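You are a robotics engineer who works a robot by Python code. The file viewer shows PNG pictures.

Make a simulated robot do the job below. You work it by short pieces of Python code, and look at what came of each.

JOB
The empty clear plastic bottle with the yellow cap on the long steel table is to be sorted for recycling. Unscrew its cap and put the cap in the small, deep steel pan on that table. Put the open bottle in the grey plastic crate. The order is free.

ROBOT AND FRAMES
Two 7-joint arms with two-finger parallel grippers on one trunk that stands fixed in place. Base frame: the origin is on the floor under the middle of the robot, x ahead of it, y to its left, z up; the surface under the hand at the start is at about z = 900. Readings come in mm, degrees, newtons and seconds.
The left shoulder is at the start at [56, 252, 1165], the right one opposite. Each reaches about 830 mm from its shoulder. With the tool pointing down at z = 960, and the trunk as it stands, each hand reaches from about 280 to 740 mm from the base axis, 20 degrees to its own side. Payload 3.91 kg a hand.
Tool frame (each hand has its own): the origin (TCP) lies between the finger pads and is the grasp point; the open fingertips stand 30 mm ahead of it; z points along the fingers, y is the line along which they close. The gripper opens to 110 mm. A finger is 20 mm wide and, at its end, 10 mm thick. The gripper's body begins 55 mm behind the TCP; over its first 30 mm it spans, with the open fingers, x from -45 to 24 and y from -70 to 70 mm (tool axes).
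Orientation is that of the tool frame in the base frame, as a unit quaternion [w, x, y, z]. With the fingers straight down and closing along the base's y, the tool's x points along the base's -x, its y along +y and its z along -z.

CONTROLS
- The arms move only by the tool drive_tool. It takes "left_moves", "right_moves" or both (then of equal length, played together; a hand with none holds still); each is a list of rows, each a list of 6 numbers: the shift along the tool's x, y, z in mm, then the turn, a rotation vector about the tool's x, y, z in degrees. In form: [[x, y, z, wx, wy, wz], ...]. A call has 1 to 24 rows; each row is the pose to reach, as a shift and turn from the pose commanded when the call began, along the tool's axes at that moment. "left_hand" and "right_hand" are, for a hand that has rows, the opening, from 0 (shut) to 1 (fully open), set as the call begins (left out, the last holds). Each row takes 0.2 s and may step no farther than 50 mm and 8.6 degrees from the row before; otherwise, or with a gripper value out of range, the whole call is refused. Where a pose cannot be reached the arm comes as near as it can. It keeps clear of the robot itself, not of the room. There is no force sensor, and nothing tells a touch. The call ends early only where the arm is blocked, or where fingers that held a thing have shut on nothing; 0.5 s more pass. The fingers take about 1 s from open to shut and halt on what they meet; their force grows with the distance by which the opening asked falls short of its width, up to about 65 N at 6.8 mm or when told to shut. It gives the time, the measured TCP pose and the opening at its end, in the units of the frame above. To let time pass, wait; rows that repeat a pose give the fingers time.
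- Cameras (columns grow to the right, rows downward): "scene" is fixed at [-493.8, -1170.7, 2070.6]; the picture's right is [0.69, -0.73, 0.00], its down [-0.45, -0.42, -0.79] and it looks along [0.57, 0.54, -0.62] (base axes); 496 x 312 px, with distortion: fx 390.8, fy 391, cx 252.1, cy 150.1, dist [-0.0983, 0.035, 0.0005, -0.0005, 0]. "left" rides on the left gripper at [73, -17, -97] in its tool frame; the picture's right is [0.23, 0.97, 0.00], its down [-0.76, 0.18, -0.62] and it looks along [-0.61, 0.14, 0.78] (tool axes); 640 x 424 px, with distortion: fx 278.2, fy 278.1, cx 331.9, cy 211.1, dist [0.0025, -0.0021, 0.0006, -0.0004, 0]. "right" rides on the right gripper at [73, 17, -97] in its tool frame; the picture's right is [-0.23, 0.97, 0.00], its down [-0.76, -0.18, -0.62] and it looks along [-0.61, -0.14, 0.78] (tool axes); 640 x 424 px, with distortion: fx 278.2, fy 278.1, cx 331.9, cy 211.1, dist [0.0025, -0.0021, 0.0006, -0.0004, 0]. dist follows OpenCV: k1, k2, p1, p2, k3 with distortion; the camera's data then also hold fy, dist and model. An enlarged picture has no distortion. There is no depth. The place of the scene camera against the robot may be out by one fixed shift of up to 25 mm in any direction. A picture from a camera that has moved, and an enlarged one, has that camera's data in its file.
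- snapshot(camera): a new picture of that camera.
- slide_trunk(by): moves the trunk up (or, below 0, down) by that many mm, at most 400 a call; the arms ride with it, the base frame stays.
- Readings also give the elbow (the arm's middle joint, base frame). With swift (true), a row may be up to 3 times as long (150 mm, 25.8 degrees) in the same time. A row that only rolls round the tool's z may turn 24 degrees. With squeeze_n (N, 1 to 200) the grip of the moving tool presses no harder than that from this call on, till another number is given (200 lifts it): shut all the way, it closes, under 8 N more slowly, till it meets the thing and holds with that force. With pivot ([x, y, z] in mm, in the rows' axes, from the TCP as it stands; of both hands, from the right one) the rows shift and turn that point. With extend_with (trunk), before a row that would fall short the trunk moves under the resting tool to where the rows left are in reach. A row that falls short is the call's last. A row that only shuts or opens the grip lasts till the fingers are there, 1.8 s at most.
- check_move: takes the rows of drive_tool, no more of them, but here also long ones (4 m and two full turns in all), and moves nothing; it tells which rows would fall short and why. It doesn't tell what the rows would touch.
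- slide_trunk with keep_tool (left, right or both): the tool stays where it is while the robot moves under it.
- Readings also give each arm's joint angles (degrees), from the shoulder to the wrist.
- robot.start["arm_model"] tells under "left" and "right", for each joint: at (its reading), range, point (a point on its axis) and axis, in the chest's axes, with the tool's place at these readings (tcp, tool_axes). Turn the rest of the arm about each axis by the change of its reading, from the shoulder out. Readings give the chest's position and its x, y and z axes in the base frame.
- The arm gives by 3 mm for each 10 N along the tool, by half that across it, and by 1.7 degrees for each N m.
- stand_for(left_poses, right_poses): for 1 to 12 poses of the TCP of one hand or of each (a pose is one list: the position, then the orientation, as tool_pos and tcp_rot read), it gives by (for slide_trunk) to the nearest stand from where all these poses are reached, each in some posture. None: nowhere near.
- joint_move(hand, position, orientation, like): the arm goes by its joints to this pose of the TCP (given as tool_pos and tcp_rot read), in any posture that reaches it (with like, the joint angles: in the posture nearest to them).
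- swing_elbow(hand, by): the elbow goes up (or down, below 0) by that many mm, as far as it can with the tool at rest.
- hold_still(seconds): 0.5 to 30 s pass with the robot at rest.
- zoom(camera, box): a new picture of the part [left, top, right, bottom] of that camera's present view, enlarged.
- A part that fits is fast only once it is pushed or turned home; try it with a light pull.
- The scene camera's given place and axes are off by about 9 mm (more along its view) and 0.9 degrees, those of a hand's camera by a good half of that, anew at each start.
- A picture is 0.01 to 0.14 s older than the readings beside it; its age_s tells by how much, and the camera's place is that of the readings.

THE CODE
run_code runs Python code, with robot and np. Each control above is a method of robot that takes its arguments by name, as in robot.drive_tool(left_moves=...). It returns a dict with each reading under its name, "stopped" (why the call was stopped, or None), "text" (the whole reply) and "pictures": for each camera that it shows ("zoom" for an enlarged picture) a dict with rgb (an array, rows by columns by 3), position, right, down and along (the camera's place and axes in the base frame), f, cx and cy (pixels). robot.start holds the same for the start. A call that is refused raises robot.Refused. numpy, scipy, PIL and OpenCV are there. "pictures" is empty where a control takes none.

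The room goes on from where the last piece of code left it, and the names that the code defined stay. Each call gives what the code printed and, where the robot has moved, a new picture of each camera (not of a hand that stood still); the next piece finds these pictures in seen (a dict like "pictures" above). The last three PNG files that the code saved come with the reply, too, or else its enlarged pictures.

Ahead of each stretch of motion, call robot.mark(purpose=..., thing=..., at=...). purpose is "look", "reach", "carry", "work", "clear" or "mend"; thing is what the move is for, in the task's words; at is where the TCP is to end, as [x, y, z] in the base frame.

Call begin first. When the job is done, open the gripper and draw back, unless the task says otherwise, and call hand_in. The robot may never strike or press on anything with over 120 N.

Request:
begin()

```text
The code runs in /workdir/runs/start0.
time_s: 0.0
left_tool_pos: [364.7, 19.7, 1315.6]
left_tcp_rot: [0.0, 0.0, 1.0, 0.0]
left_width: 110.1
left_joint angles: [152.5, 12.4, -77.0, 84.2, 128.2, -111.4, 83.8]
left_elbow: [310.8, 293.7, 1378.1]
right_tool_pos: [297.5, -312.6, 1374.7]
right_tcp_rot: [-0.001, -0.001, 1.0, 0.0]
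right_width: 110.2
right_joint angles: [21.7, 133.9, 48.1, 96.7, -34.3, 115.2, -138.8]
right_elbow: [86.7, -479.4, 1410.7]
trunk travel left (down, up): [-426.0, 88.0]
chest position: [38.2, 0.0, 1173.3]
chest axes: [[0.9141, 0.0004, -0.4056], [-0.0004, 1.0, 0.0], [0.4056, 0.0002, 0.9141]]
at 0 s; pictures: scene, right, left
```

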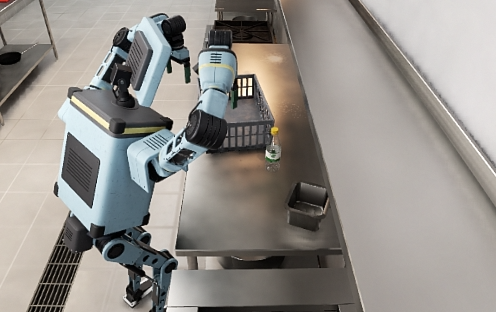

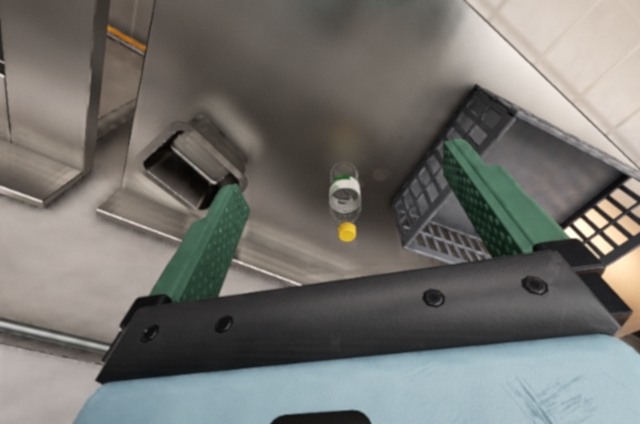

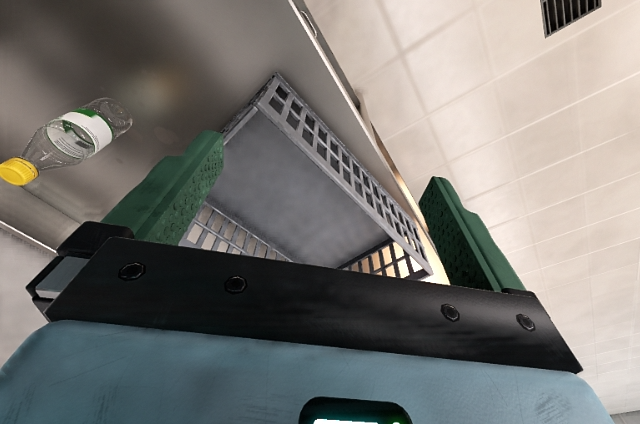

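```python
import json
from PIL import Image
print(robot.start.keys())
print(robot.start['arm_model'])
for k,v in robot.start['pictures'].items():
    print(k,{a:(b if a!='rgb' else b.shape) for a,b in v.items()})
z1=robot.zoom(camera='scene',box=[200,60,360,240])
z2=robot.zoom(camera='right',box=[290,140,410,260])
z3=robot.zoom(camera='left',box=[0,70,160,210])
for z in (z1,z2,z3):
    print(z['text']); print({a:(b if a!='rgb' else b.shape) for a,b in z['pictures']['zoom'].items()})
```

```text
dict_keys(['stopped', 'text', 'time_s', 'left_tool_pos', 'left_tcp_rot', 'left_width', 'left_joint angles', 'left_elbow', 'right_tool_pos', 'right_tcp_rot', 'right_width', 'right_joint angles', 'right_elbow', 'trunk travel left (down, up)', 'chest position', 'chest axes', 'pictures', 'arm_model'])
{'left': {'at': [152.51, 12.4, -77.05, 84.25, 128.16, -111.45, 83.8], 'range': [[-66.0, 170.0], [-23.0, 147.0], [-147.0, 147.0], [2.0, 144.0], [-164.0, 164.0], [-115.0, 115.0], [-172.0, 172.0]], 'point': [[20.0, 182.0, 0.0], [20.0, 252.0, 0.0], [65.0, 273.4, 86.5], [167.0, 294.9, 297.0], [175.2, 213.2, 358.8], [163.4, 19.9, 437.1], [185.7, 19.9, 386.8]], 'axis': [[0.0, -1.0, 0.0], [-0.8871, 0.0, 0.4616], [-0.4509, -0.2148, -0.8664], [0.8867, -0.2189, -0.4072], [0.0565, 0.9255, -0.3746], [-0.9087, -0.1078, -0.4034], [-0.4057, -0.0004, 0.914]], 'slides': [False, False, False, False, False, False, False], 'tcp': [240.5, 20.0, 263.4], 'tool_axes': [[-0.914, 0.0001, -0.4057], [-0.0001, 1.0, 0.0005], [0.4057, 0.0004, -0.914]]}, 'right': {'at': [21.66, 133.93, 48.15, 96.68, -34.29, 115.16, -138.75], 'range': [[-66.0, 170.0], [-23.0, 147.0], [-147.0, 147.0], [2.0, 144.0], [-164.0, 164.0], [-115.0, 115.0], [-172.0, 172.0]], 'point': [[20.0, -182.0, 0.0], [20.0, -252.0, 0.0], [-5.6, -323.9, 64.4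], [-52.6, -476.2, 236.9], [-14.6, -437.1, 324.1], [79.2, -312.4, 463.0], [101.5, -312.4, 412.7]], 'axis': [[0.0, -1.0, 0.0], [-0.9294, 0.0, -0.3692], [-0.2561, -0.7202, 0.6448], [-0.8696, 0.4629, 0.1716], [0.449, 0.5971, 0.6647], [-0.6029, 0.7516, -0.2678], [0.406, 0.0, -0.9139]], 'slides': [False, False, False, False, False, False, False], 'tcp': [156.4, -312.4, 289.3], 'tool_axes': [[-0.9139, -0.0004, -0.406], [-0.0004, 1.0, -0.0002], [0.406, 0.0, -0.9139]]}}
scene {'position': array([ -493.8, -1170.7,  2070.6]), 'right': array([ 0.6864, -0.7272,  0.    ]), 'down': array([-0.4476, -0.4225, -0.7881]), 'along': array([ 0.5731,  0.541 , -0.6155]), 'f': 390.8, 'cx': 252.1, 'cy': 150.1, 'fy': 391.0, 'dist': array([-0.0983,  0.035 ,  0.0005, -0.0005,  0.    ]), 'model': 'radial', 'age_s': 0.062, 'rgb': (312, 496, 3)}
right {'position': array([ 226.6, -296.2, 1471.1]), 'right': array([ 2.271e-01,  9.738e-01, -6.000e-04]), 'down': array([ 0.7614, -0.1772,  0.6236]), 'along': array([ 0.6073, -0.1421, -0.7817]), 'f': 278.2, 'cx': 331.9, 'cy': 211.1, 'fy': 278.1, 'dist': array([ 0.0025, -0.0021,  0.0006, -0.0004,  0.    ]), 'model': 'radial', 'age_s': 0.03, 'rgb': (424, 640, 3)}
left {'position': array([ 291.7,    3.8, 1413.8]), 'right': array([-0.2261,  0.9741,  0.    ]), 'down': array([0.7624, 0.1769, 0.6225]), 'along': array([ 0.6064,  0.1407, -0.7826]), 'f': 278.2, 'cx': 331.9, 'cy': 211.1, 'fy': 278.1, 'dist': array([ 0.0025, -0.0021,  0.0006, -0.0004,  0.    ]), 'model': 'radial', 'age_s': 0.017, 'rgb': (424, 640, 3)}
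1.71 times; it has an f, cx and cy of its own
{'position': array([ -493.8, -1170.7,  2070.6]), 'right': array([ 0.6864, -0.7272,  0.    ]), 'down': array([-0.4476, -0.4225, -0.7881]), 'along': array([ 0.5731,  0.541 , -0.6155]), 'f': 668.1, 'cx': 199.3, 'cy': 155.9, 'age_s': 0.062, 'rgb': (312, 496, 3)}
3.52 times; it has an f, cx and cy of its own
{'position': array([ 226.6, -296.2, 1471.1]), 'right': array([ 2.271e-01,  9.738e-01, -6.000e-04]), 'down': array([ 0.7614, -0.1772,  0.6236]), 'along': array([ 0.6073, -0.1421, -0.7817]), 'f': 978.2, 'cx': 256.1, 'cy': 250.2, 'age_s': 0.03, 'rgb': (422, 640, 3)}
3.01 times; it has an f, cx and cy of its own
{'position': array([ 291.7,    3.8, 1413.8]), 'right': array([-0.2261,  0.9741,  0.    ]), 'down': array([0.7624, 0.1769, 0.6225]), 'along': array([ 0.6064,  0.1407, -0.7826]), 'f': 836.5, 'cx': 1002.6, 'cy': 425.8, 'age_s': 0.017, 'rgb': (422, 640, 3)}
at 0 s; pictures: 002_zoom.png, 003_zoom.png, 004_zoom.png
```

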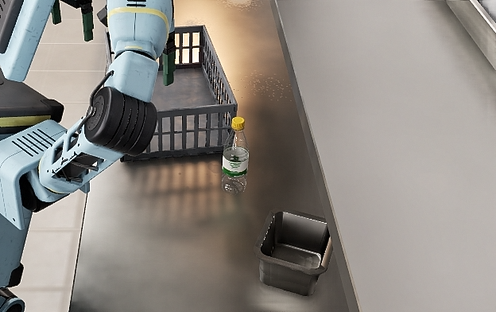

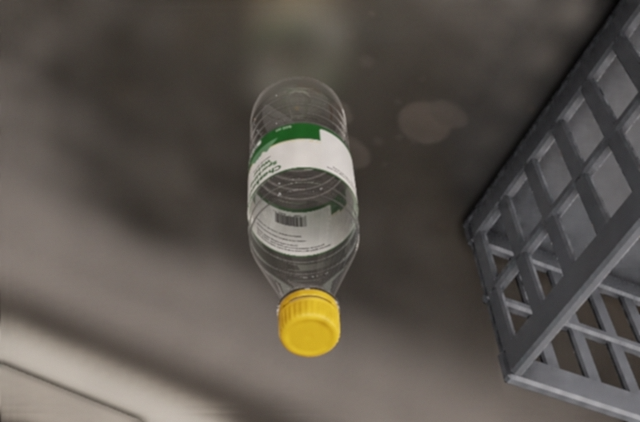

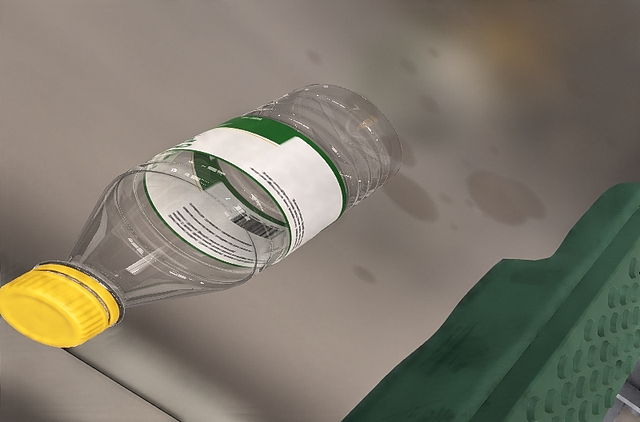

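```python
import cv2
from scipy.spatial.transform import Rotation as R
def ray(p,u,v):
    if 'dist' in p:
        K=np.array([[p['f'],0,p['cx']],[0,p.get('fy',p['f']),p['cy']],[0,0,1]])
        x,y=cv2.undistortPoints(np.array([[[u,v]]],float),K,np.array(p['dist'],float))[0,0]
    else:
        x,y=(u-p['cx'])/p['f'],(v-p['cy'])/p['f']
    d=p['right']*x+p['down']*y+p['along']
    return np.array(p['position'],float),d/np.linalg.norm(d)
def proj(p,P):
    P=np.atleast_2d(np.array(P,float))-p['position']
    x=P@p['right']/(P@p['along']);y=P@p['down']/(P@p['along'])
    if 'dist' in p:
        k1,k2,p1,p2,k3=p['dist'];r2=x*x+y*y;s=1+k1*r2+k2*r2**2+k3*r2**3
        x,y=x*s+2*p1*x*y+p2*(r2+2*x*x),y*s+p1*(r2+2*y*y)+2*p2*x*y
    return np.stack([p['f']*x+p['cx'],p.get('fy',p['f'])*y+p['cy']],1)
def tri(*rays):
    A=np.zeros((3,3));b=np.zeros(3)
    for o,d in rays:
        M=np.eye(3)-np.outer(d,d);A+=M;b+=M@o
    P=np.linalg.solve(A,b)
    return P,[round(float(np.linalg.norm(np.cross(P-o,d))),1) for o,d in rays]
def onz(p,u,v,z):
    o,d=ray(p,u,v);return o+d*(z-o[2])/d[2]
def Z(cam,box): return robot.zoom(camera=cam,box=box)['pictures']['zoom']
def save(p,name,s=1):
    im=Image.fromarray(np.asarray(p['rgb'] if isinstance(p,dict) else p).astype(np.uint8))
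    if s!=1: im=im.resize((int(im.width*s),int(im.height*s)),Image.LANCZOS)
    im.save(name)
S0,R0,L0=[robot.start['pictures'][k] for k in('scene','right','left')]
zs,zr,zl=[z['pictures']['zoom'] for z in(z1,z2,z3)]
print(tri(ray(zr,310,336),ray(zl,36,317)))
print(tri(ray(zr,310,336),ray(zl,36,317),ray(zs,238,120)))
print(onz(zr,299,118,900),onz(zl,345,138,900),onz(zs,234,186,900))
a=Z('scene',[245,120,305,175]);save(a,'a.png',2)
b=Z('scene',[275,170,345,240]);save(b,'b.png',2)
c=Z('right',[125,100,265,225]);save(c,'c.png',1.5)
```

```text
(array([ 560.45784144, -346.90173457, 1114.73392827]), [2.0, 2.0])
(array([ 540.59947924, -331.28703924, 1137.36017555]), [12.5, 8.4, 7.6])
[ 565.80262959 -345.95346672  900.        ] [ 560.68892314 -349.77435681  900.        ] [ 564.55712333 -300.04916351  900.        ]
at 0 s; pictures: a.png, b.png, c.png
```

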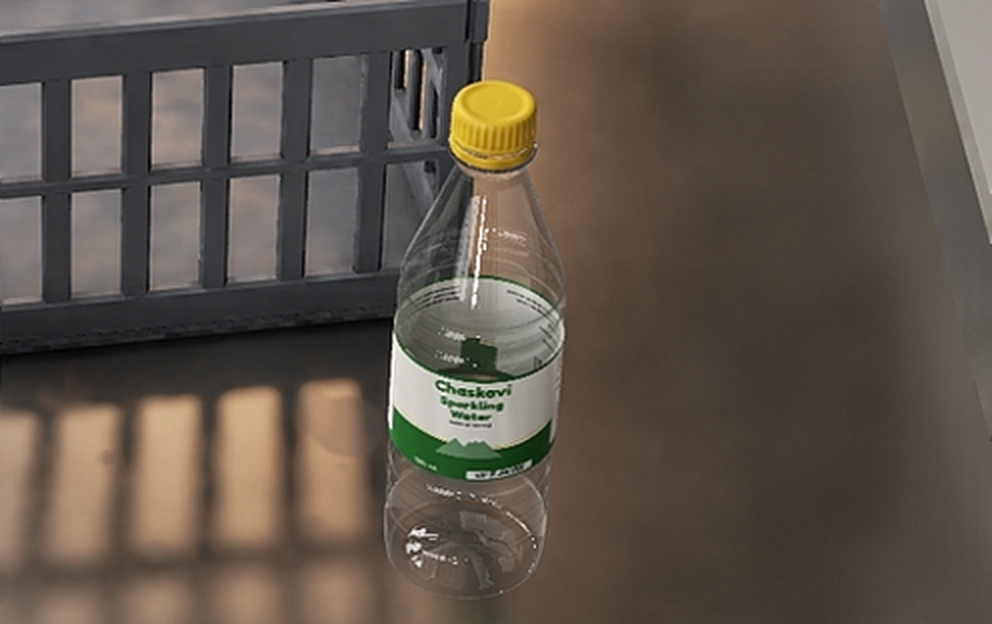

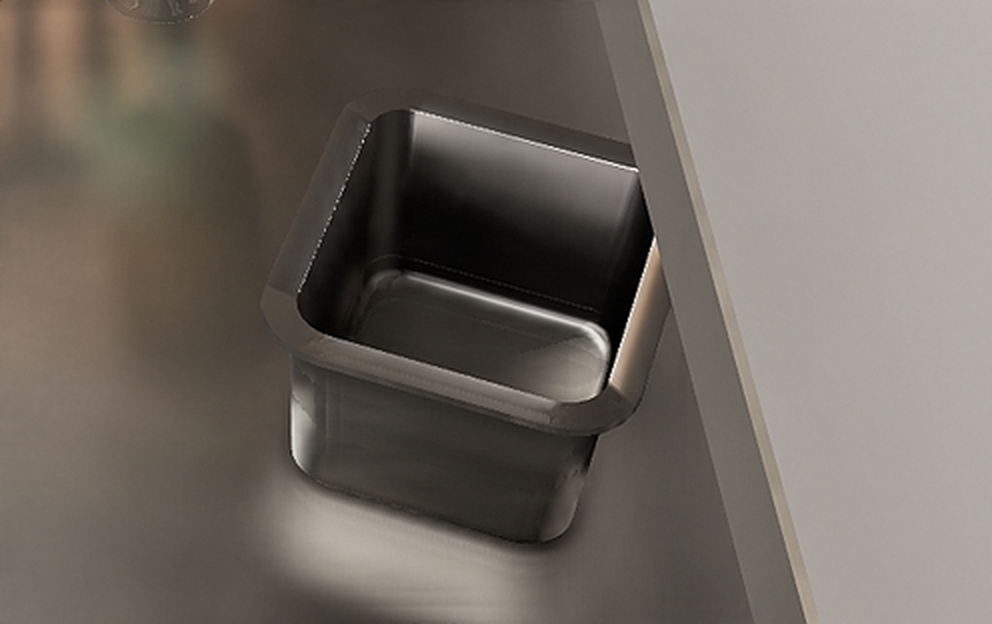

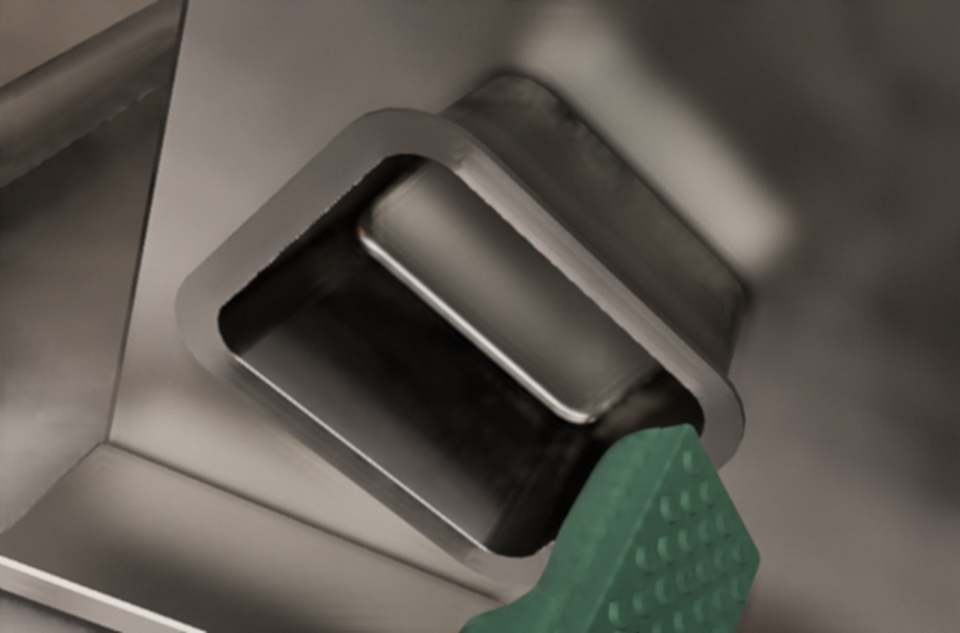

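```python
save(S0,'a.png',3)
save(R0,'b.png',2)
save(L0,'c.png',2)
```

```text
at 0 s; pictures: a.png, b.png, c.png
```

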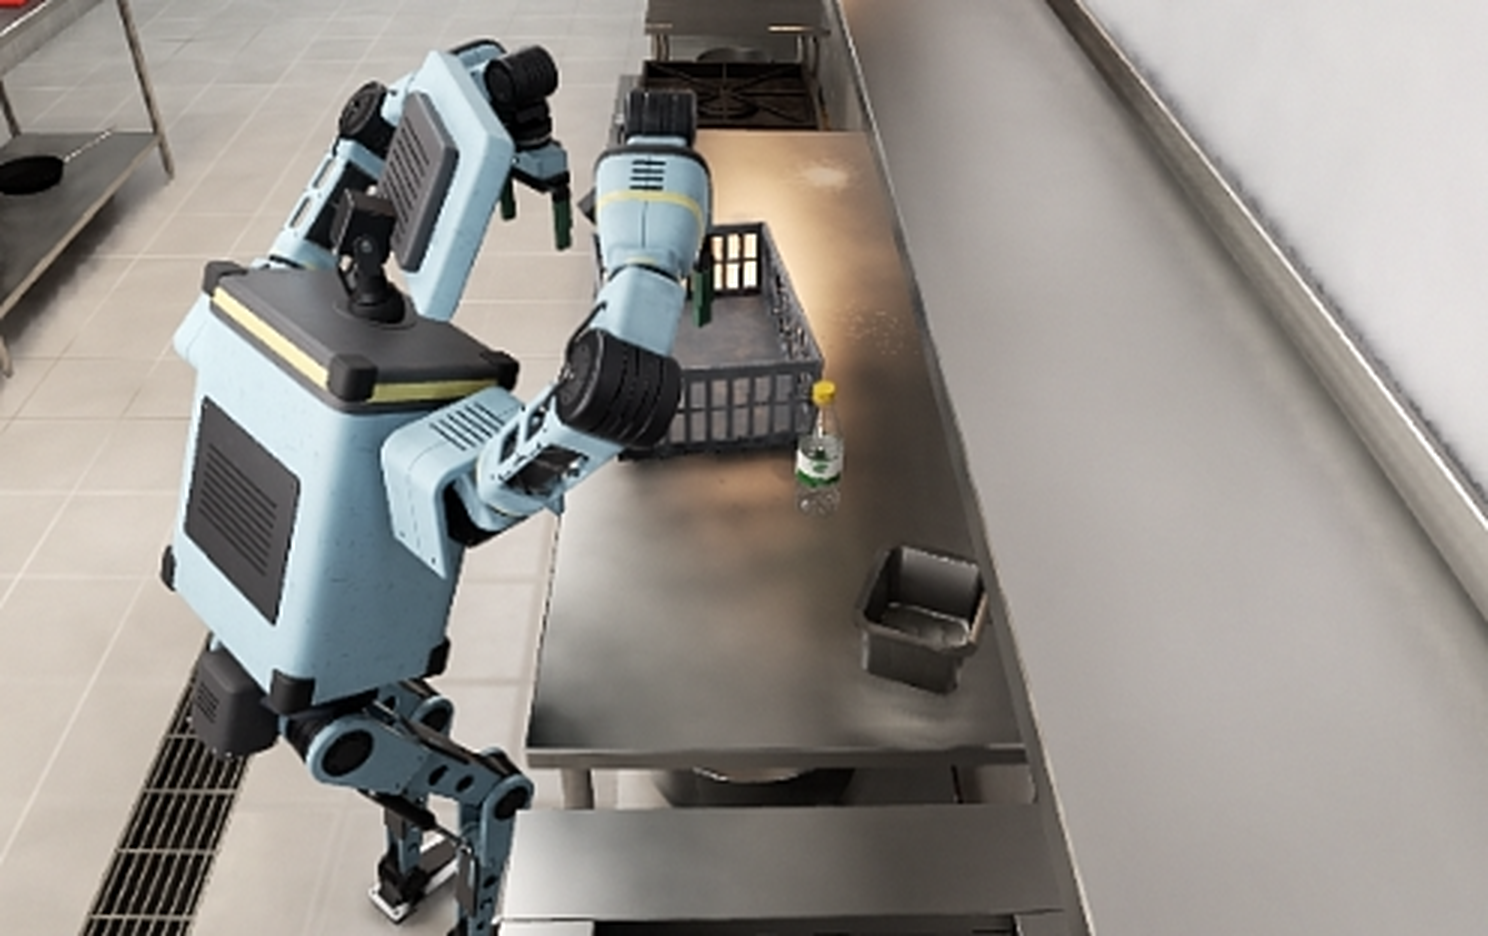

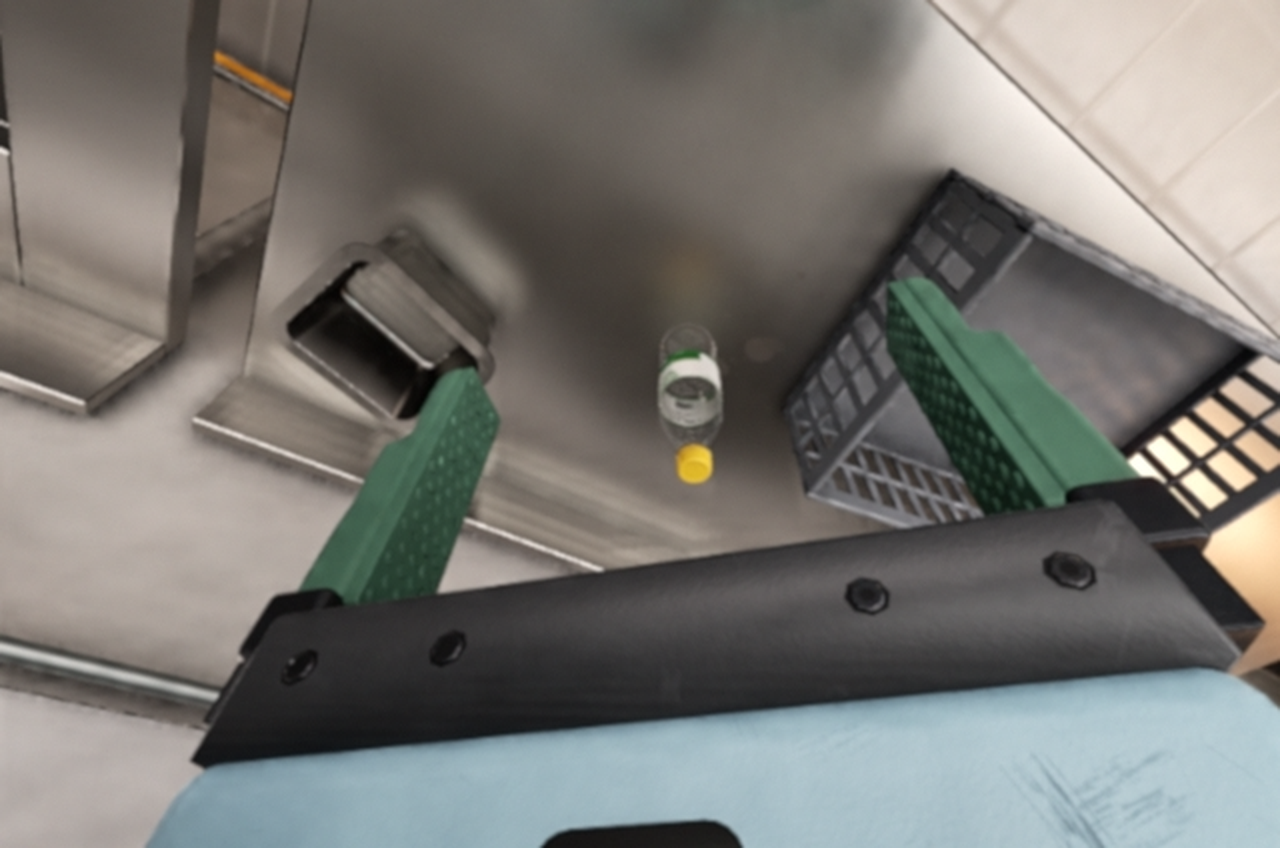

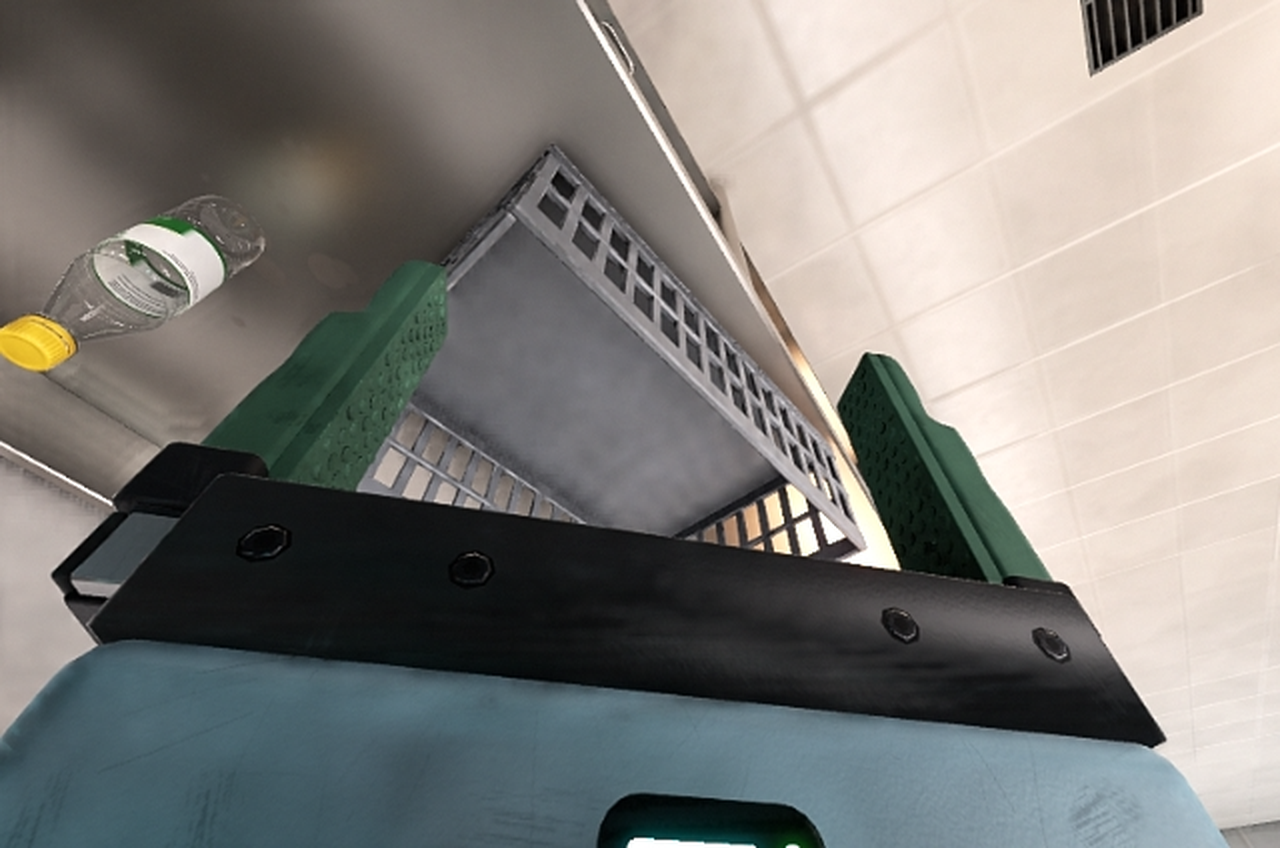

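```python
np.set_printoptions(precision=1,suppress=True,linewidth=150)
def px(u,v,s): return ((u+.5)/s-.5,(v+.5)/s-.5)
r=lambda u,v:ray(R0,*px(u,v,2)); l=lambda u,v:ray(L0,*px(u,v,2)); s=lambda u,v:ray(S0,*px(u,v,3))
def oz(rr,z): o,d=rr; return o+d*(z-o[2])/d[2]
print('crate near bottom',tri(r(953,170),l(553,145)))
print('crate near top',tri(r(1032,222),l(512,208)))
for z in (1040,1050,1060,1070):
  print(z,'top',oz(r(1032,222),z),oz(r(808,495),z),oz(l(865,548),z),'scene',oz(s(824,362),z),oz(s(765,222),z))
print('bottoms',oz(r(953,170),900),oz(r(783,410),900))
print('table front',oz(r(930,0),900),oz(r(1278,335),900),oz(l(580,0),900),oz(l(850,460),900),oz(s(527,748),900),oz(s(562,510),900))
print('table end',oz(r(310,0),900),oz(r(245,374),900),oz(s(1024,745),900))
print('back',oz(r(245,374),900),oz(l(50,372),900),oz(l(165,440),900))
cc=lambda u,v:ray(c,*px(u,v,1.5)); bb=lambda u,v:ray(b,*px(u,v,2))
for z in (1000,1025,1050):
  print(z,[oz(cc(*q),z) for q in [(395,80),(150,305),(520,610),(775,420)]],'\n    ',[oz(bb(*q),z) for q in [(250,335),(620,450),(365,75)]])
print('pan bottom',oz(cc(510,65),900),oz(cc(755,290),900))
```

```text
crate near bottom (array([420.8, -62.6, 911.5]), [4.6, 4.6])
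crate near top (array([ 423.2,  -64. , 1057.6]), [1.3, 1.3])
1040 top [ 433.   -54.1 1040. ] [ 697.1 -243.1 1040. ] [ 696.9  313.2 1040. ] scene [ 705.4 -184.  1040. ] [ 994.6  213.9 1040. ]
1050 top [ 428.3  -59.7 1050. ] [ 686.2 -244.3 1050. ] [ 686.1  304.9 1050. ] scene [ 693.8 -193.6 1050. ] [ 980.1  200.5 1050. ]
1060 top [ 423.5  -65.3 1060. ] [ 675.3 -245.5 1060. ] [ 675.2  296.7 1060. ] scene [ 682.1 -203.1 1060. ] [ 965.7  187.1 1060. ]
1070 top [ 418.7  -70.9 1070. ] [ 664.3 -246.8 1070. ] [ 664.4  288.4 1070. ] scene [ 670.5 -212.7 1070. ] [ 951.2  173.6 1070. ]
bottoms [429.7 -58.2 900. ] [ 684.5 -246.2  900. ]
table front [288.6 -87.9 900. ] [704.5 327.1 900. ] [316.6 -54.  900. ] [695.3 335.1 900. ] [ -31.2 -343.2  900. ] [285.4 -24.7 900. ]
table end [ 173.7 -581.4  900. ] [ 479.1 -883.2  900. ] [ 393.5 -787.5  900. ]
back [ 479.1 -883.2  900. ] [ 772.4 -577.3  900. ] [ 851.7 -485.   900. ]
1000 [array([ 331.2, -589.2, 1000. ]), array([ 386. , -725.7, 1000. ]), array([ 553.2, -667.3, 1000. ]), array([ 486.3, -518.8, 1000. ])] 
     [array([ 324.7, -554.4, 1000. ]), array([ 379.4, -706.2, 1000. ]), array([ 487.7, -487.6, 1000. ])]
1025 [array([ 325.6, -573.6, 1025. ]), array([ 377.5, -702.9, 1025. ]), array([ 535.9, -647.6, 1025. ]), array([ 472.5, -506.9, 1025. ])] 
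     [array([ 305.6, -568.8, 1025. ]), array([ 359. , -717.1, 1025. ]), array([ 464.8, -503.6, 1025. ])]
1050 [array([ 320.1, -558.1, 1050. ]), array([ 369.1, -680.1, 1050. ]), array([ 518.5, -627.9, 1050. ]), array([ 458.8, -495.1, 1050. ])] 
     [array([ 286.5, -583.2, 1050. ]), array([ 338.6, -727.9, 1050. ]), array([ 441.9, -519.5, 1050. ])]
pan bottom [ 358.5 -602.7  900. ] [ 474.9 -547.2  900. ]
at 0 s; pictures: none, as the robot has not moved
```

```python
wv=np.array([1,-1,0])/2**.5
def onw(rr,w): o,d=rr; return o+d*(w-o@wv)/(d@wv)
for w in (960,990,1020):
    P=onw(s(1300,365),w); F=oz(s(945,400),P[2]); F2=oz(s(1005,640),P[2]-35)
    print('wall',w,'shelf z',P[2].round(),'front w',(F@wv).round(),(F2@wv).round())
# bottle profile from scene zoom a: scale with depth
B=np.array([561.,-347.,1115.])
aa=lambda u,v:ray(a,*px(u,v,2))
o,d=aa(495,100); T=o+d*((B-o)@d)   # cap top on scene ray
n=np.array([d[0],d[1],0]);n/=np.linalg.norm(n)
def onpl(rr): o,d=rr; P=o+d*((T-o)@n)/(d@n); q=P-T; return np.array([q[0]*n[1]-q[1]*n[0],q[2]+1115])
for nm,q in dict(capTL=(453,101),capTR=(537,104),capBL=(450,126),capBR=(537,130),ringL=(448,146),ringR=(536,150),neckL=(456,168),neckR=(528,172),shL=(400,265),shR=(564,272),labTL=(392,328),labTR=(563,335),labBL=(388,430),labBR=(553,438),botL=(385,535),botR=(546,545)).items(): print(nm,onpl(aa(*q)))
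save(Z('scene',[140,5,215,90]),'a.png',2)
save(Z('scene',[170,20,260,130]),'b.png',2)
save(Z('scene',[100,5,200,115]),'c.png',2)
```

```text
wall 960 shelf z 1532.0 front w 649.0 658.0
wall 990 shelf z 1498.0 front w 660.0 669.0
wall 1020 shelf z 1465.0 front w 671.0 679.0
capTL [ -15.5 1113.8]
capTR [  15.6 1114. ]
capBL [ -16.3 1102.4]
capBR [  16.1 1102.2]
ringL [ -16.8 1093.3]
ringR [  16.1 1093.1]
neckL [ -13.5 1083.3]
neckR [  13.5 1082.8]
shL [ -33.4 1036.7]
shR [  29.1 1036.7]
labTL [ -35.8 1006.1]
labTR [  30.1 1006.4]
labBL [-36.3 955.4]
labBR [ 28.5 955.1]
botL [-36.4 901.1]
botR [ 28.1 899.8]
at 0 s; pictures: a.png, b.png, c.png
```

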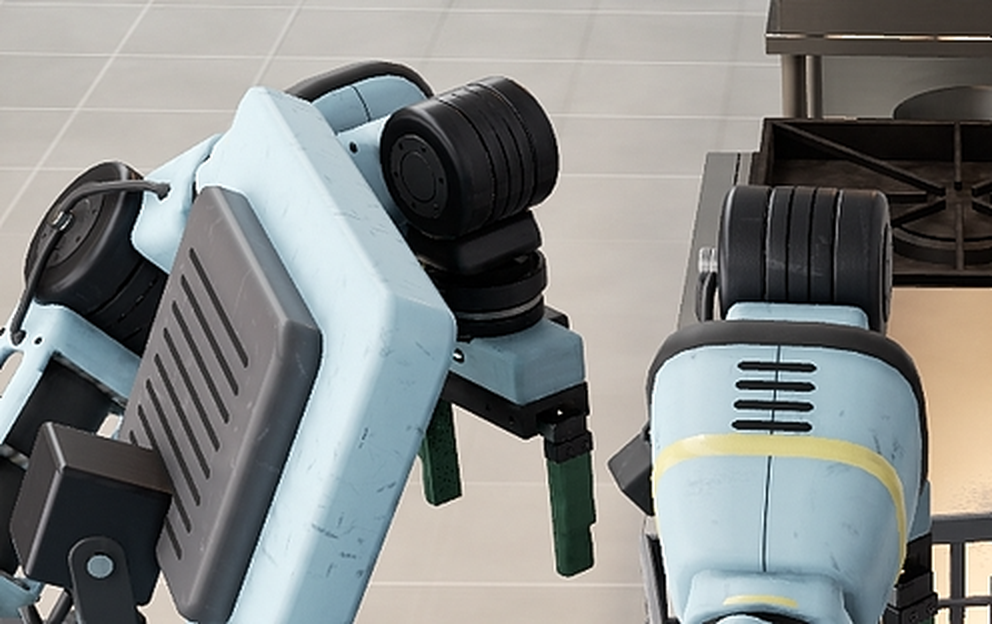

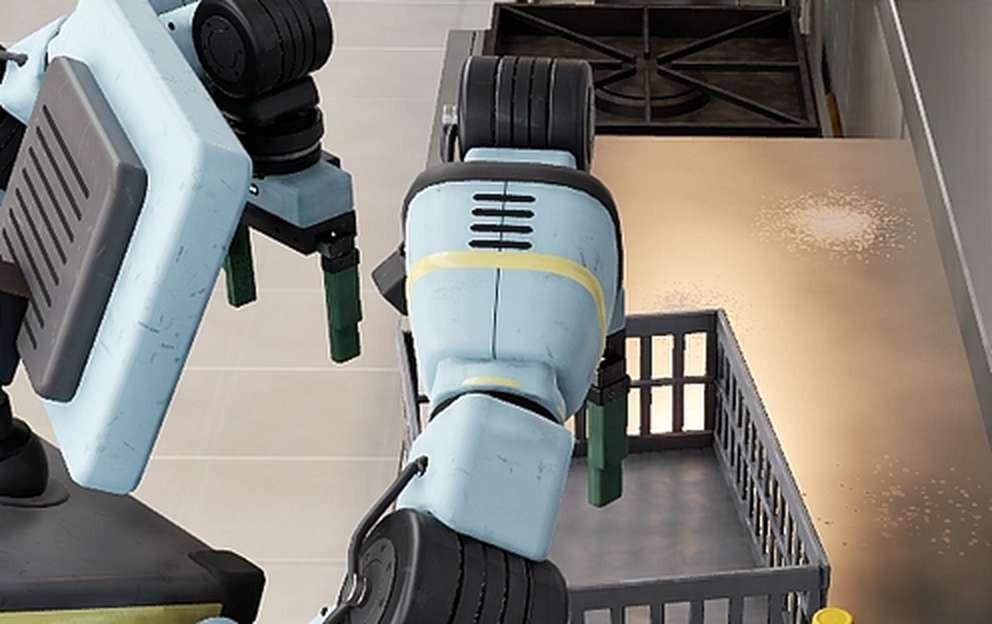

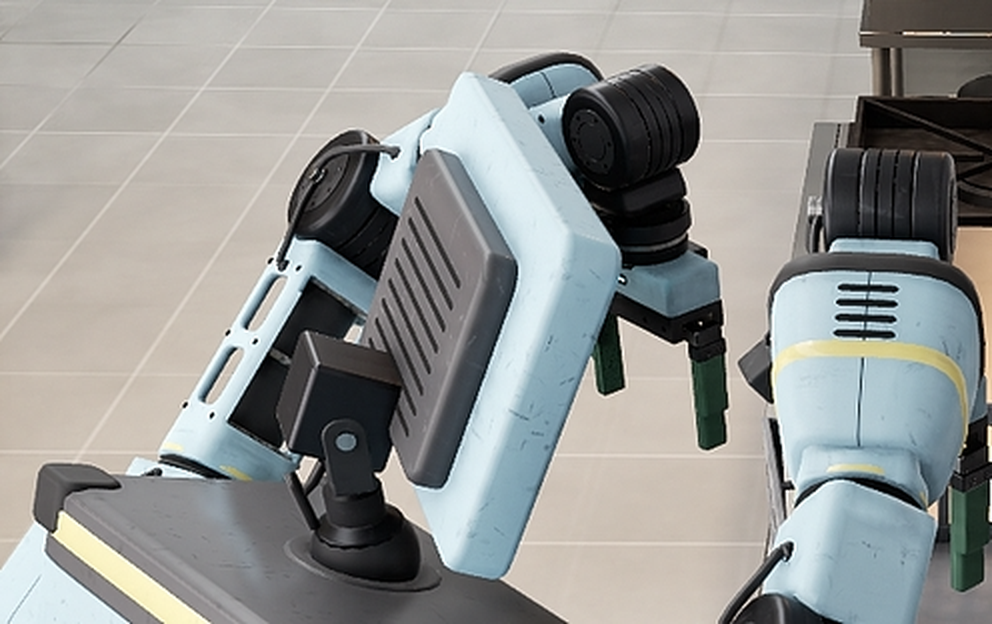

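```python
from scipy.optimize import least_squares
AM=robot.start['arm_model']; ST=robot.start
def q2R(q): return R.from_quat([q[1],q[2],q[3],q[0]]).as_matrix()
def R2q(M): x,y,z,w=R.from_matrix(M).as_quat(); return [float(w),float(x),float(y),float(z)]
def fk(hand,q,st=None):
    st=st or ST; m=AM[hand]; M=np.eye(3); t=np.zeros(3); pts=[]; axs=[]
    for i in range(7):
        p=np.array(m['point'][i]); ax=np.array(m['axis'][i]); ax=ax/np.linalg.norm(ax)
        pts.append(M@p+t); axs.append(M@ax)
        Ri=R.from_rotvec(ax*np.radians(q[i]-m['at'][i])).as_matrix()
        t=M@(p-Ri@p)+t; M=M@Ri
    C=np.array(st['chest axes']).T; c0=np.array(st['chest position'])
    return C@(M@np.array(m['tcp'])+t)+c0, C@M@np.array(m['tool_axes']).T, [C@p+c0 for p in pts],[C@x for x in axs]
for h in('left','right'):
    p,M,pts,_=fk(h,ST[h+'_joint angles']); print(p,M.round(2),np.array(pts))
def ik(hand,P,M,q0,elz=None,wq=0.02):
    rg=np.array(AM[hand]['range'])
    def f(q):
        p,Mm,pts,_=fk(hand,q)
        e=[*(p-P),*(np.degrees(R.from_matrix(Mm.T@M).as_rotvec())*3),*((q-q0)*wq)]
        if elz is not None: e.append((pts[3][2]-elz)*0.1)
        return e
    s_=least_squares(f,np.clip(q0,rg[:,0]+.1,rg[:,1]-.1),bounds=(rg[:,0],rg[:,1]))
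    return s_.x,np.linalg.norm(s_.fun[:6])
def ori(yaw,pitch):
    # fingers head along azimuth yaw, pitched down by pitch; camera side (+x) below/behind
    y,p=np.radians([yaw,pitch]); z=np.array([np.cos(y)*np.cos(p),np.sin(y)*np.cos(p),-np.sin(p)]); yy=np.array([-np.sin(y),np.cos(y),0])
    return np.stack([np.cross(yy,z),yy,z],1)
qL=np.array(ST['left_joint angles']); qR=np.array(ST['right_joint angles'])
for yaw in(-40,-50,-60):
  M=ori(yaw,35); G=np.array([561,-347,1003.]); P=G-M[:,2]*14
  q,e=ik('left',P,M,qL); print('L',yaw,P,q,round(e,1),fk('left',q)[2][3],fk('left',q)[2][5])
for yaw in range(-180,180,30):
  M=ori(yaw,90); P=np.array([561,-347,1134.])
  for j7 in(-100,100):
    q0=qR.copy();q0[6]=j7
    q,e=ik('right',P,M,q0)
    if e<1: print('R',yaw,q,round(e,1),fk('right',q)[2][3])
save(Z('left',[0,140,70,200]),'a.png',1.5)
save(Z('scene',[258,120,292,146]),'b.png',2)
```

```text
[ 364.8   19.9 1316.8] [[-1. -0. -0.]
 [-0.  1. -0.]
 [ 0. -0. -1.]] [[  56.4  182.  1165.2]
 [  56.4  252.  1165.2]
 [ 132.6  273.4 1226. ]
 [ 311.2  295.  1377. ]
 [ 343.8  213.4 1430.3]
 [ 364.9   20.2 1506.9]
 [ 364.9   20.1 1451.9]]
[ 298.5 -312.6 1374.2] [[-1. -0. -0.]
 [-0.  1. -0.]
 [ 0. -0. -1.]] [[  56.6 -182.  1165.2]
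 [  56.6 -252.  1165.2]
 [  59.3 -323.9 1234.4]
 [  86.2 -476.3 1411.1]
 [ 156.4 -437.2 1475.4]
 [ 298.4 -312.5 1564.3]
 [ 298.4 -312.6 1509.3]]
L -40 [ 552.2 -339.6 1011. ] [105.8 -23.  -90.   56.7  38.  -44.4  57.2] 28.6 [ 348.1   94.5 1123.2] [ 431.5 -202.4 1111.2]
L -50 [ 553.6 -338.2 1011. ] [106.5 -23.  -90.   53.2  48.7 -38.   42.7] 18.3 [ 348.6   94.5 1126.8] [ 450.1 -196.7 1113.4]
L -60 [ 555.3 -337.1 1011. ] [107.1 -23.  -90.1  48.9  65.5 -32.6  21.9] 12.8 [ 349.    94.5 1129.9] [ 472.3 -188.  1114.9]
R -180 [-16.9 147.   30.7  77.4 -44.7  78.2  17.8] 0.0 [ 264.1 -420.3 1365.9]
R -180 [-24.3 139.7  47.7  77.4 -57.5  86.1  24.2] 0.0 [ 270.1 -450.2 1328.7]
R -150 [-16.9 147.   30.8  77.4 -44.7  78.2 -12.2] 0.0 [ 264.1 -420.3 1365.9]
R -150 [-25.8 138.7  50.6  77.4 -59.4  87.5  -4.9] 0.0 [ 271.5 -453.9 1322.4]
R -120 [-16.9 147.   30.7  77.4 -44.7  78.2 -42.2] 0.0 [ 264.1 -420.3 1365.9]
R -120 [-27.1 138.   53.2  77.4 -61.1  88.7 -34.2] 0.0 [ 272.7 -457.  1316.7]
R -90 [-17.6 146.   32.7  77.4 -46.3  79.1 -71.3] 0.0 [ 264.6 -424.6 1361.7]
R -90 [-28.4 137.3  55.6  77.4 -62.5  89.7 -63.6] 0.0 [ 273.8 -459.5 1311.6]
R -60 [-19.7 143.6  37.8  77.4 -50.4  81.5 -99.1] 0.0 [ 266.1 -434.5 1350.7]
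R -60 [-29.5 136.7  57.7  77.4 -63.8  90.7 -93.1] 0.0 [ 274.8 -461.6 1307. ]
R -30 [ -21.6  141.8   42.    77.4  -53.5   83.4 -127.6] 0.0 [ 267.7 -441.8 1341.5]
R 0 [ -23.3  140.4   45.6   77.4  -56.1   85.1 -156.4] 0.0 [ 269.1 -447.4 1333.5]
R 30 [-16.9 147.   30.7  77.4 -44.7  78.2 167.8] 0.0 [ 264.  -420.3 1366. ]
R 60 [-16.9 147.   30.8  77.4 -44.7  78.2 137.8] 0.0 [ 264.  -420.5 1365.8]
R 90 [-19.  144.3  36.2  77.4 -49.2  80.7 110.2] 0.0 [ 265.6 -431.6 1354.2]
R 120 [-21.  142.4  40.6  77.4 -52.6  82.8  81.9] 0.0 [ 267.2 -439.6 1344.4]
R 150 [-16.9 147.   30.7  77.4 -44.7  78.2  47.8] 0.0 [ 264.1 -420.3 1365.9]
R 150 [-22.7 140.9  44.4  77.4 -55.3  84.6  53.2] 0.0 [ 268.7 -445.6 1336. ]
at 0 s; pictures: a.png, b.png
```

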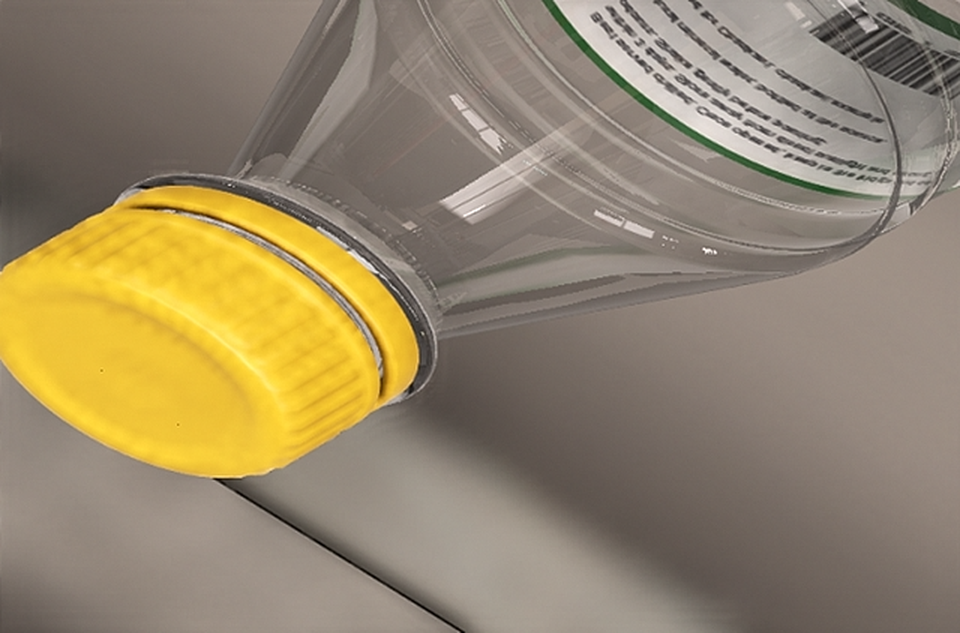

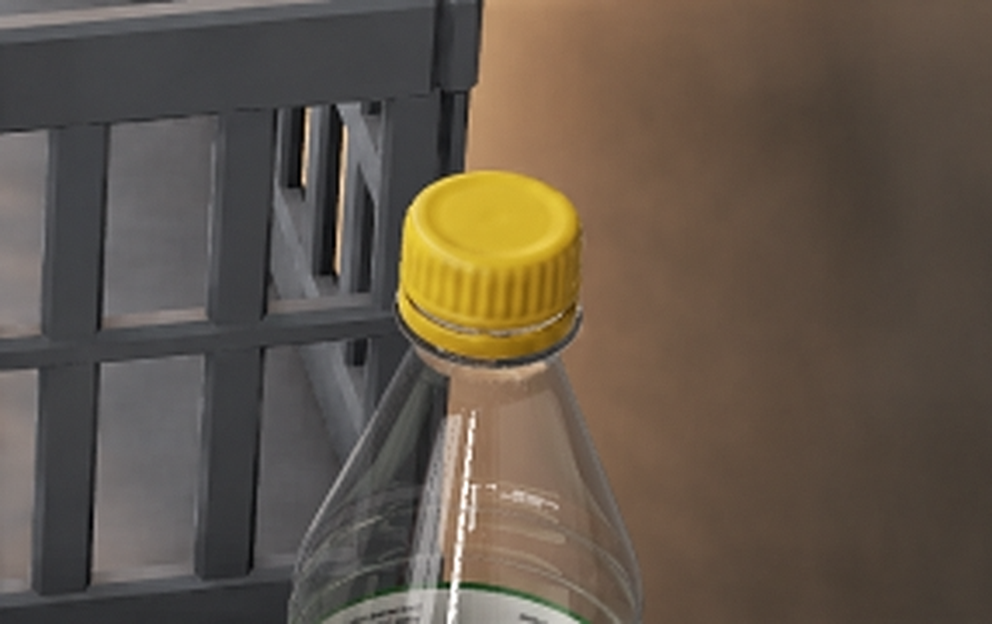

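```python
cal={}
cal['r1']=Z('right',[190,165,280,235]);cal['r2']=Z('right',[420,125,510,195])
cal['l1']=Z('left',[160,115,250,195]);cal['l2']=Z('left',[395,165,485,235])
cal['rcap']=Z('right',[310,195,385,265]);cal['lcap']=Z('left',[0,140,70,200]);cal['rbot']=Z('right',[305,155,385,250]);cal['lbot']=Z('left',[40,85,145,180])
def grid(ps,name,s=1.25):
    ims=[cv2.resize(p['rgb'],(800,528),interpolation=cv2.INTER_CUBIC) for p in ps]
    save(np.hstack(ims),name)
def gam(p,g=0.6): return dict(p,rgb=(255*(p['rgb']/255.)**g).astype(np.uint8))
for k in cal: print(k,cal[k]['rgb'].shape,cal[k]['f'])
save(np.hstack([gam(cal['r1'])['rgb'],gam(cal['r2'])['rgb']]),'a.png')
save(np.hstack([gam(cal['l1'])['rgb'],gam(cal['l2'])['rgb']]),'b.png')
for h,ks in(('right',('r1','r2')),('left',('l1','l2'))):
    P=np.array(ST[h+'_tool_pos']);M=q2R(ST[h+'_tcp_rot'])
    for k,sg in zip(ks,(-1,1)):
        print(k,proj(cal[k],[P+M@np.array([x,sg*55,30]) for x in(10,-10)]).ravel(), M.T@(cal[k]['position']-P))
```

```text
r1 (422, 640, 3) 1678.0
r2 (422, 640, 3) 1676.0
l1 (422, 640, 3) 1468.2
l2 (422, 640, 3) 1676.0
rcap (422, 640, 3) 1680.0
lcap (422, 640, 3) 1955.0
rbot (422, 640, 3) 1236.4
lbot (422, 640, 3) 1234.2
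r1 [264.1  51.  362.  229.7] [ 71.1  16.5 -96.3]
r2 [180.   12.  177.3 234.3] [ 71.1  16.5 -96.3]
l1 [411.5  80.2 414.1 270.1] [ 73.  -15.9 -98.2]
l2 [287.2  61.1 193.3 236.5] [ 73.  -15.9 -98.2]
at 0 s; pictures: a.png, b.png
```

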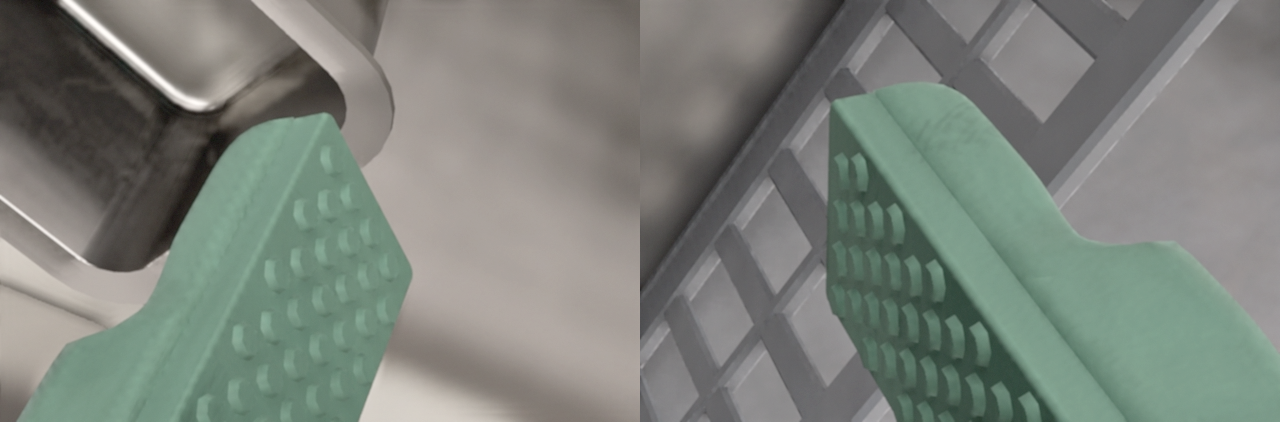

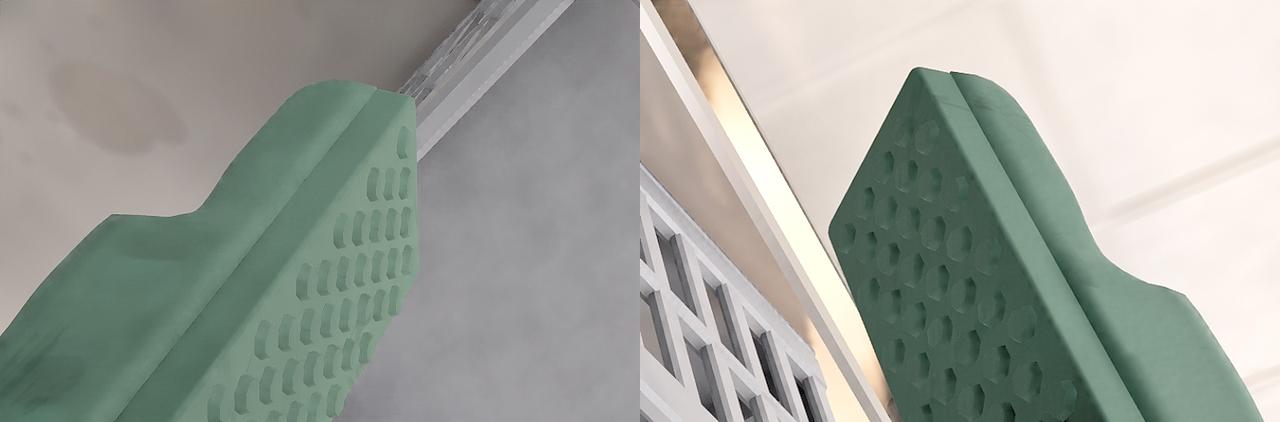

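```python
def camax(p): return np.stack([p['right'],p['down'],p['along']],1)
def fix(p,x):
    A=camax(p); A2=A@R.from_rotvec(np.radians(x[3:6])).as_matrix()
    return dict(p,position=p['position']+A@x[:3],right=A2[:,0],down=A2[:,1],along=A2[:,2])
MT={'right':np.array([73,17,-97.]),'left':np.array([73,-17,-97.])}
AT={h:q2R(ST[h+'_tcp_rot']).T@camax(ST['pictures'][h]) for h in MT}
def intool(p,h): return dict(p,position=MT[h],right=AT[h][:,0],down=AT[h][:,1],along=AT[h][:,2])
tips={'right':[(cal['r1'],(1,-55.1),(331,112)),(cal['r1'],(-1,-55.1),(414,274)),(cal['r2'],(1,55.1),(192,100)),(cal['r2'],(-1,55.1),(186,303))],
      'left':[(cal['l1'],(1,-55),(416,96)),(cal['l1'],(-1,-55),(420,274)),(cal['l2'],(1,55),(276,66)),(cal['l2'],(-1,55),(187,232))]}
obs=[('right',zr,0,(310,336),2),('left',cal['lcap'],0,px(135,378,1.5),4),
     ('right',R0,1,px(1032,222,2),1.5),('left',L0,1,px(512,208,2),1.5),('right',R0,2,px(953,170,2),1.5),('left',L0,2,px(553,145,2),1.5)]
def res(x):
    cx={'right':x[0:6],'left':x[6:12]}; hw=x[12]; pts=x[13:22].reshape(3,3); e=[]
    for h in cx:
        e+=list(cx[h][:3]/3)+list(cx[h][3:]/.3)
        for p,(sx,y),uv in tips[h]: e+=list((proj(fix(intool(p,h),cx[h]),[sx*hw,y,30])[0]-uv)/4)
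    for h,p,i,uv,sg in obs: e+=list((proj(fix(p,cx[h]),pts[i])[0]-uv)/sg)
    e.append((hw-9.8)/.5)
    return np.array(e)
x0=np.r_[np.zeros(12),10,561,-347,1115,423,-64,1058,423,-64,900]
so=least_squares(res,x0); X=so.x; print(X[:6].round(2),X[6:12].round(2),X[12],X[13:].reshape(3,3)); print(so.fun)
CX={'right':X[:6],'left':X[6:12]}
def rows_for(P0,M0,poses):
    return [[*map(float,M0.T@(P-P0)),*map(float,np.degrees(R.from_matrix(M0.T@M).as_rotvec()))] for P,M in poses]
def ease(n,a=0.25):
    t=(np.arange(n)+.5)/n; v=np.minimum(1,np.minimum(t,1-t)/a); v=np.sin(v*np.pi/2); return np.cumsum(v)/v.sum()
def bez(cp,t):
    cp=[np.array(c_,float) for c_ in cp]
    while len(cp)>1: cp=[(1-t)*u+t*v for u,v in zip(cp,cp[1:])]
    return cp[0]
cap=X[13:16]
P0=np.array([298.3,-312.6,1374.4]);M0=ori(0,90)
P1=np.array([cap[0],cap[1],1172.])
ts=ease(24)
path=[(bez([P0,P0+[70,-10,-120],P1+[-90,10,25],P1],t),ori(-312*t,90)) for t in ts]
rows=rows_for(P0,M0,path)
for rw,t in zip(rows,ts): rw[3:]=[0,0,float(312*t)]
print(np.array([[*P,P@wv] for P,_ in path])[::3])
print(robot.check_move(right_moves=rows)['text'])
```

```text
[-3.1 -3.5 -4.8  0.1 -0.1 -0.3] [ 1.2  0.6 -2.7 -0.1 -0.   0.2] 9.671632467003834 [[ 560.5 -349.7 1111.4]
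 [ 421.3  -63.2 1053.1]
 [ 419.2  -61.9  901.4]]
[-1.  -1.2 -1.6  0.2 -0.2 -0.9 -0.4  0.3  0.2  0.3 -0.2  0.1  0.3 -0.8  0.4  0.2 -0.9 -0.2 -0.   0.8  0.2 -0.5 -0.2  0.1 -0.1  0.1  0.1  0.5  0.
  0.   0.  -0.   0.1  0.9  0.3 -0.7 -0.  -0.7 -0.3  0.6 -0.3]
[[ 299.7 -312.8 1372.   433.1]
 [ 319.6 -315.7 1341.1  449.3]
 [ 355.1 -321.  1296.8  478.1]
 [ 394.5 -327.  1258.9  510.2]
 [ 435.9 -333.2 1228.   543.8]
 [ 478.4 -339.3 1203.6  578.2]
 [ 520.9 -344.9 1184.9  612.2]
 [ 553.4 -348.9 1174.   638. ]]
every row is in reach
at 0 s; pictures: scene
```

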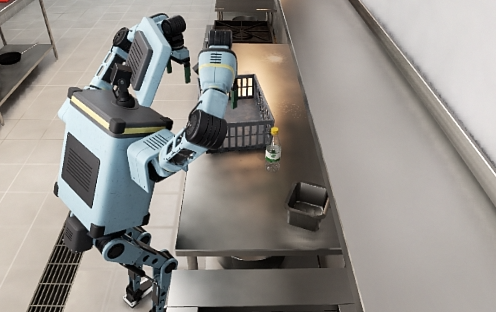

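```python
P1=np.array([cap[0],cap[1],1168.])
path=[(bez([P0,P0+[70,-10,-120],P1+[-90,10,22],P1],t),ori(-312*t,90)) for t in ts]
rows=rows_for(P0,M0,path)
for rw,t in zip(rows,ts): rw[3:]=[0,0,float(312*t)]
robot.mark(purpose='reach',thing='yellow cap of the bottle',at=[float(v) for v in P1])
st=robot.drive_tool(right_moves=rows,right_hand=0.47,swift=True)
print(st['text'])
```

```text
time_s: 5.3
left_tool_pos: [364.7, 19.7, 1315.6]
left_tcp_rot: [0.0, 0.0, 1.0, 0.0]
left_width: 110.1
left_joint angles: [152.6, 12.4, -77.0, 84.2, 128.2, -111.5, 83.8]
left_elbow: [310.8, 293.7, 1378.1]
right_tool_pos: [561.4, -348.5, 1167.1]
right_tcp_rot: [-0.002, -0.407, 0.913, -0.001]
right_width: 51.1
right_joint angles: [-20.1, 143.0, 43.5, 73.5, -52.6, 88.3, 152.9]
right_elbow: [264.3, -436.8, 1350.6]
right joints allow a turn about the tool's z of: [20.0, -330.0]
trunk travel left (down, up): [-426.0, 88.0]
chest position: [38.3, 0.0, 1172.9]
chest axes: [[0.9138, 0.0, -0.4062], [0.0, 1.0, 0.0], [0.4062, 0.0, 0.9138]]
at 5 s; pictures: scene, right
```

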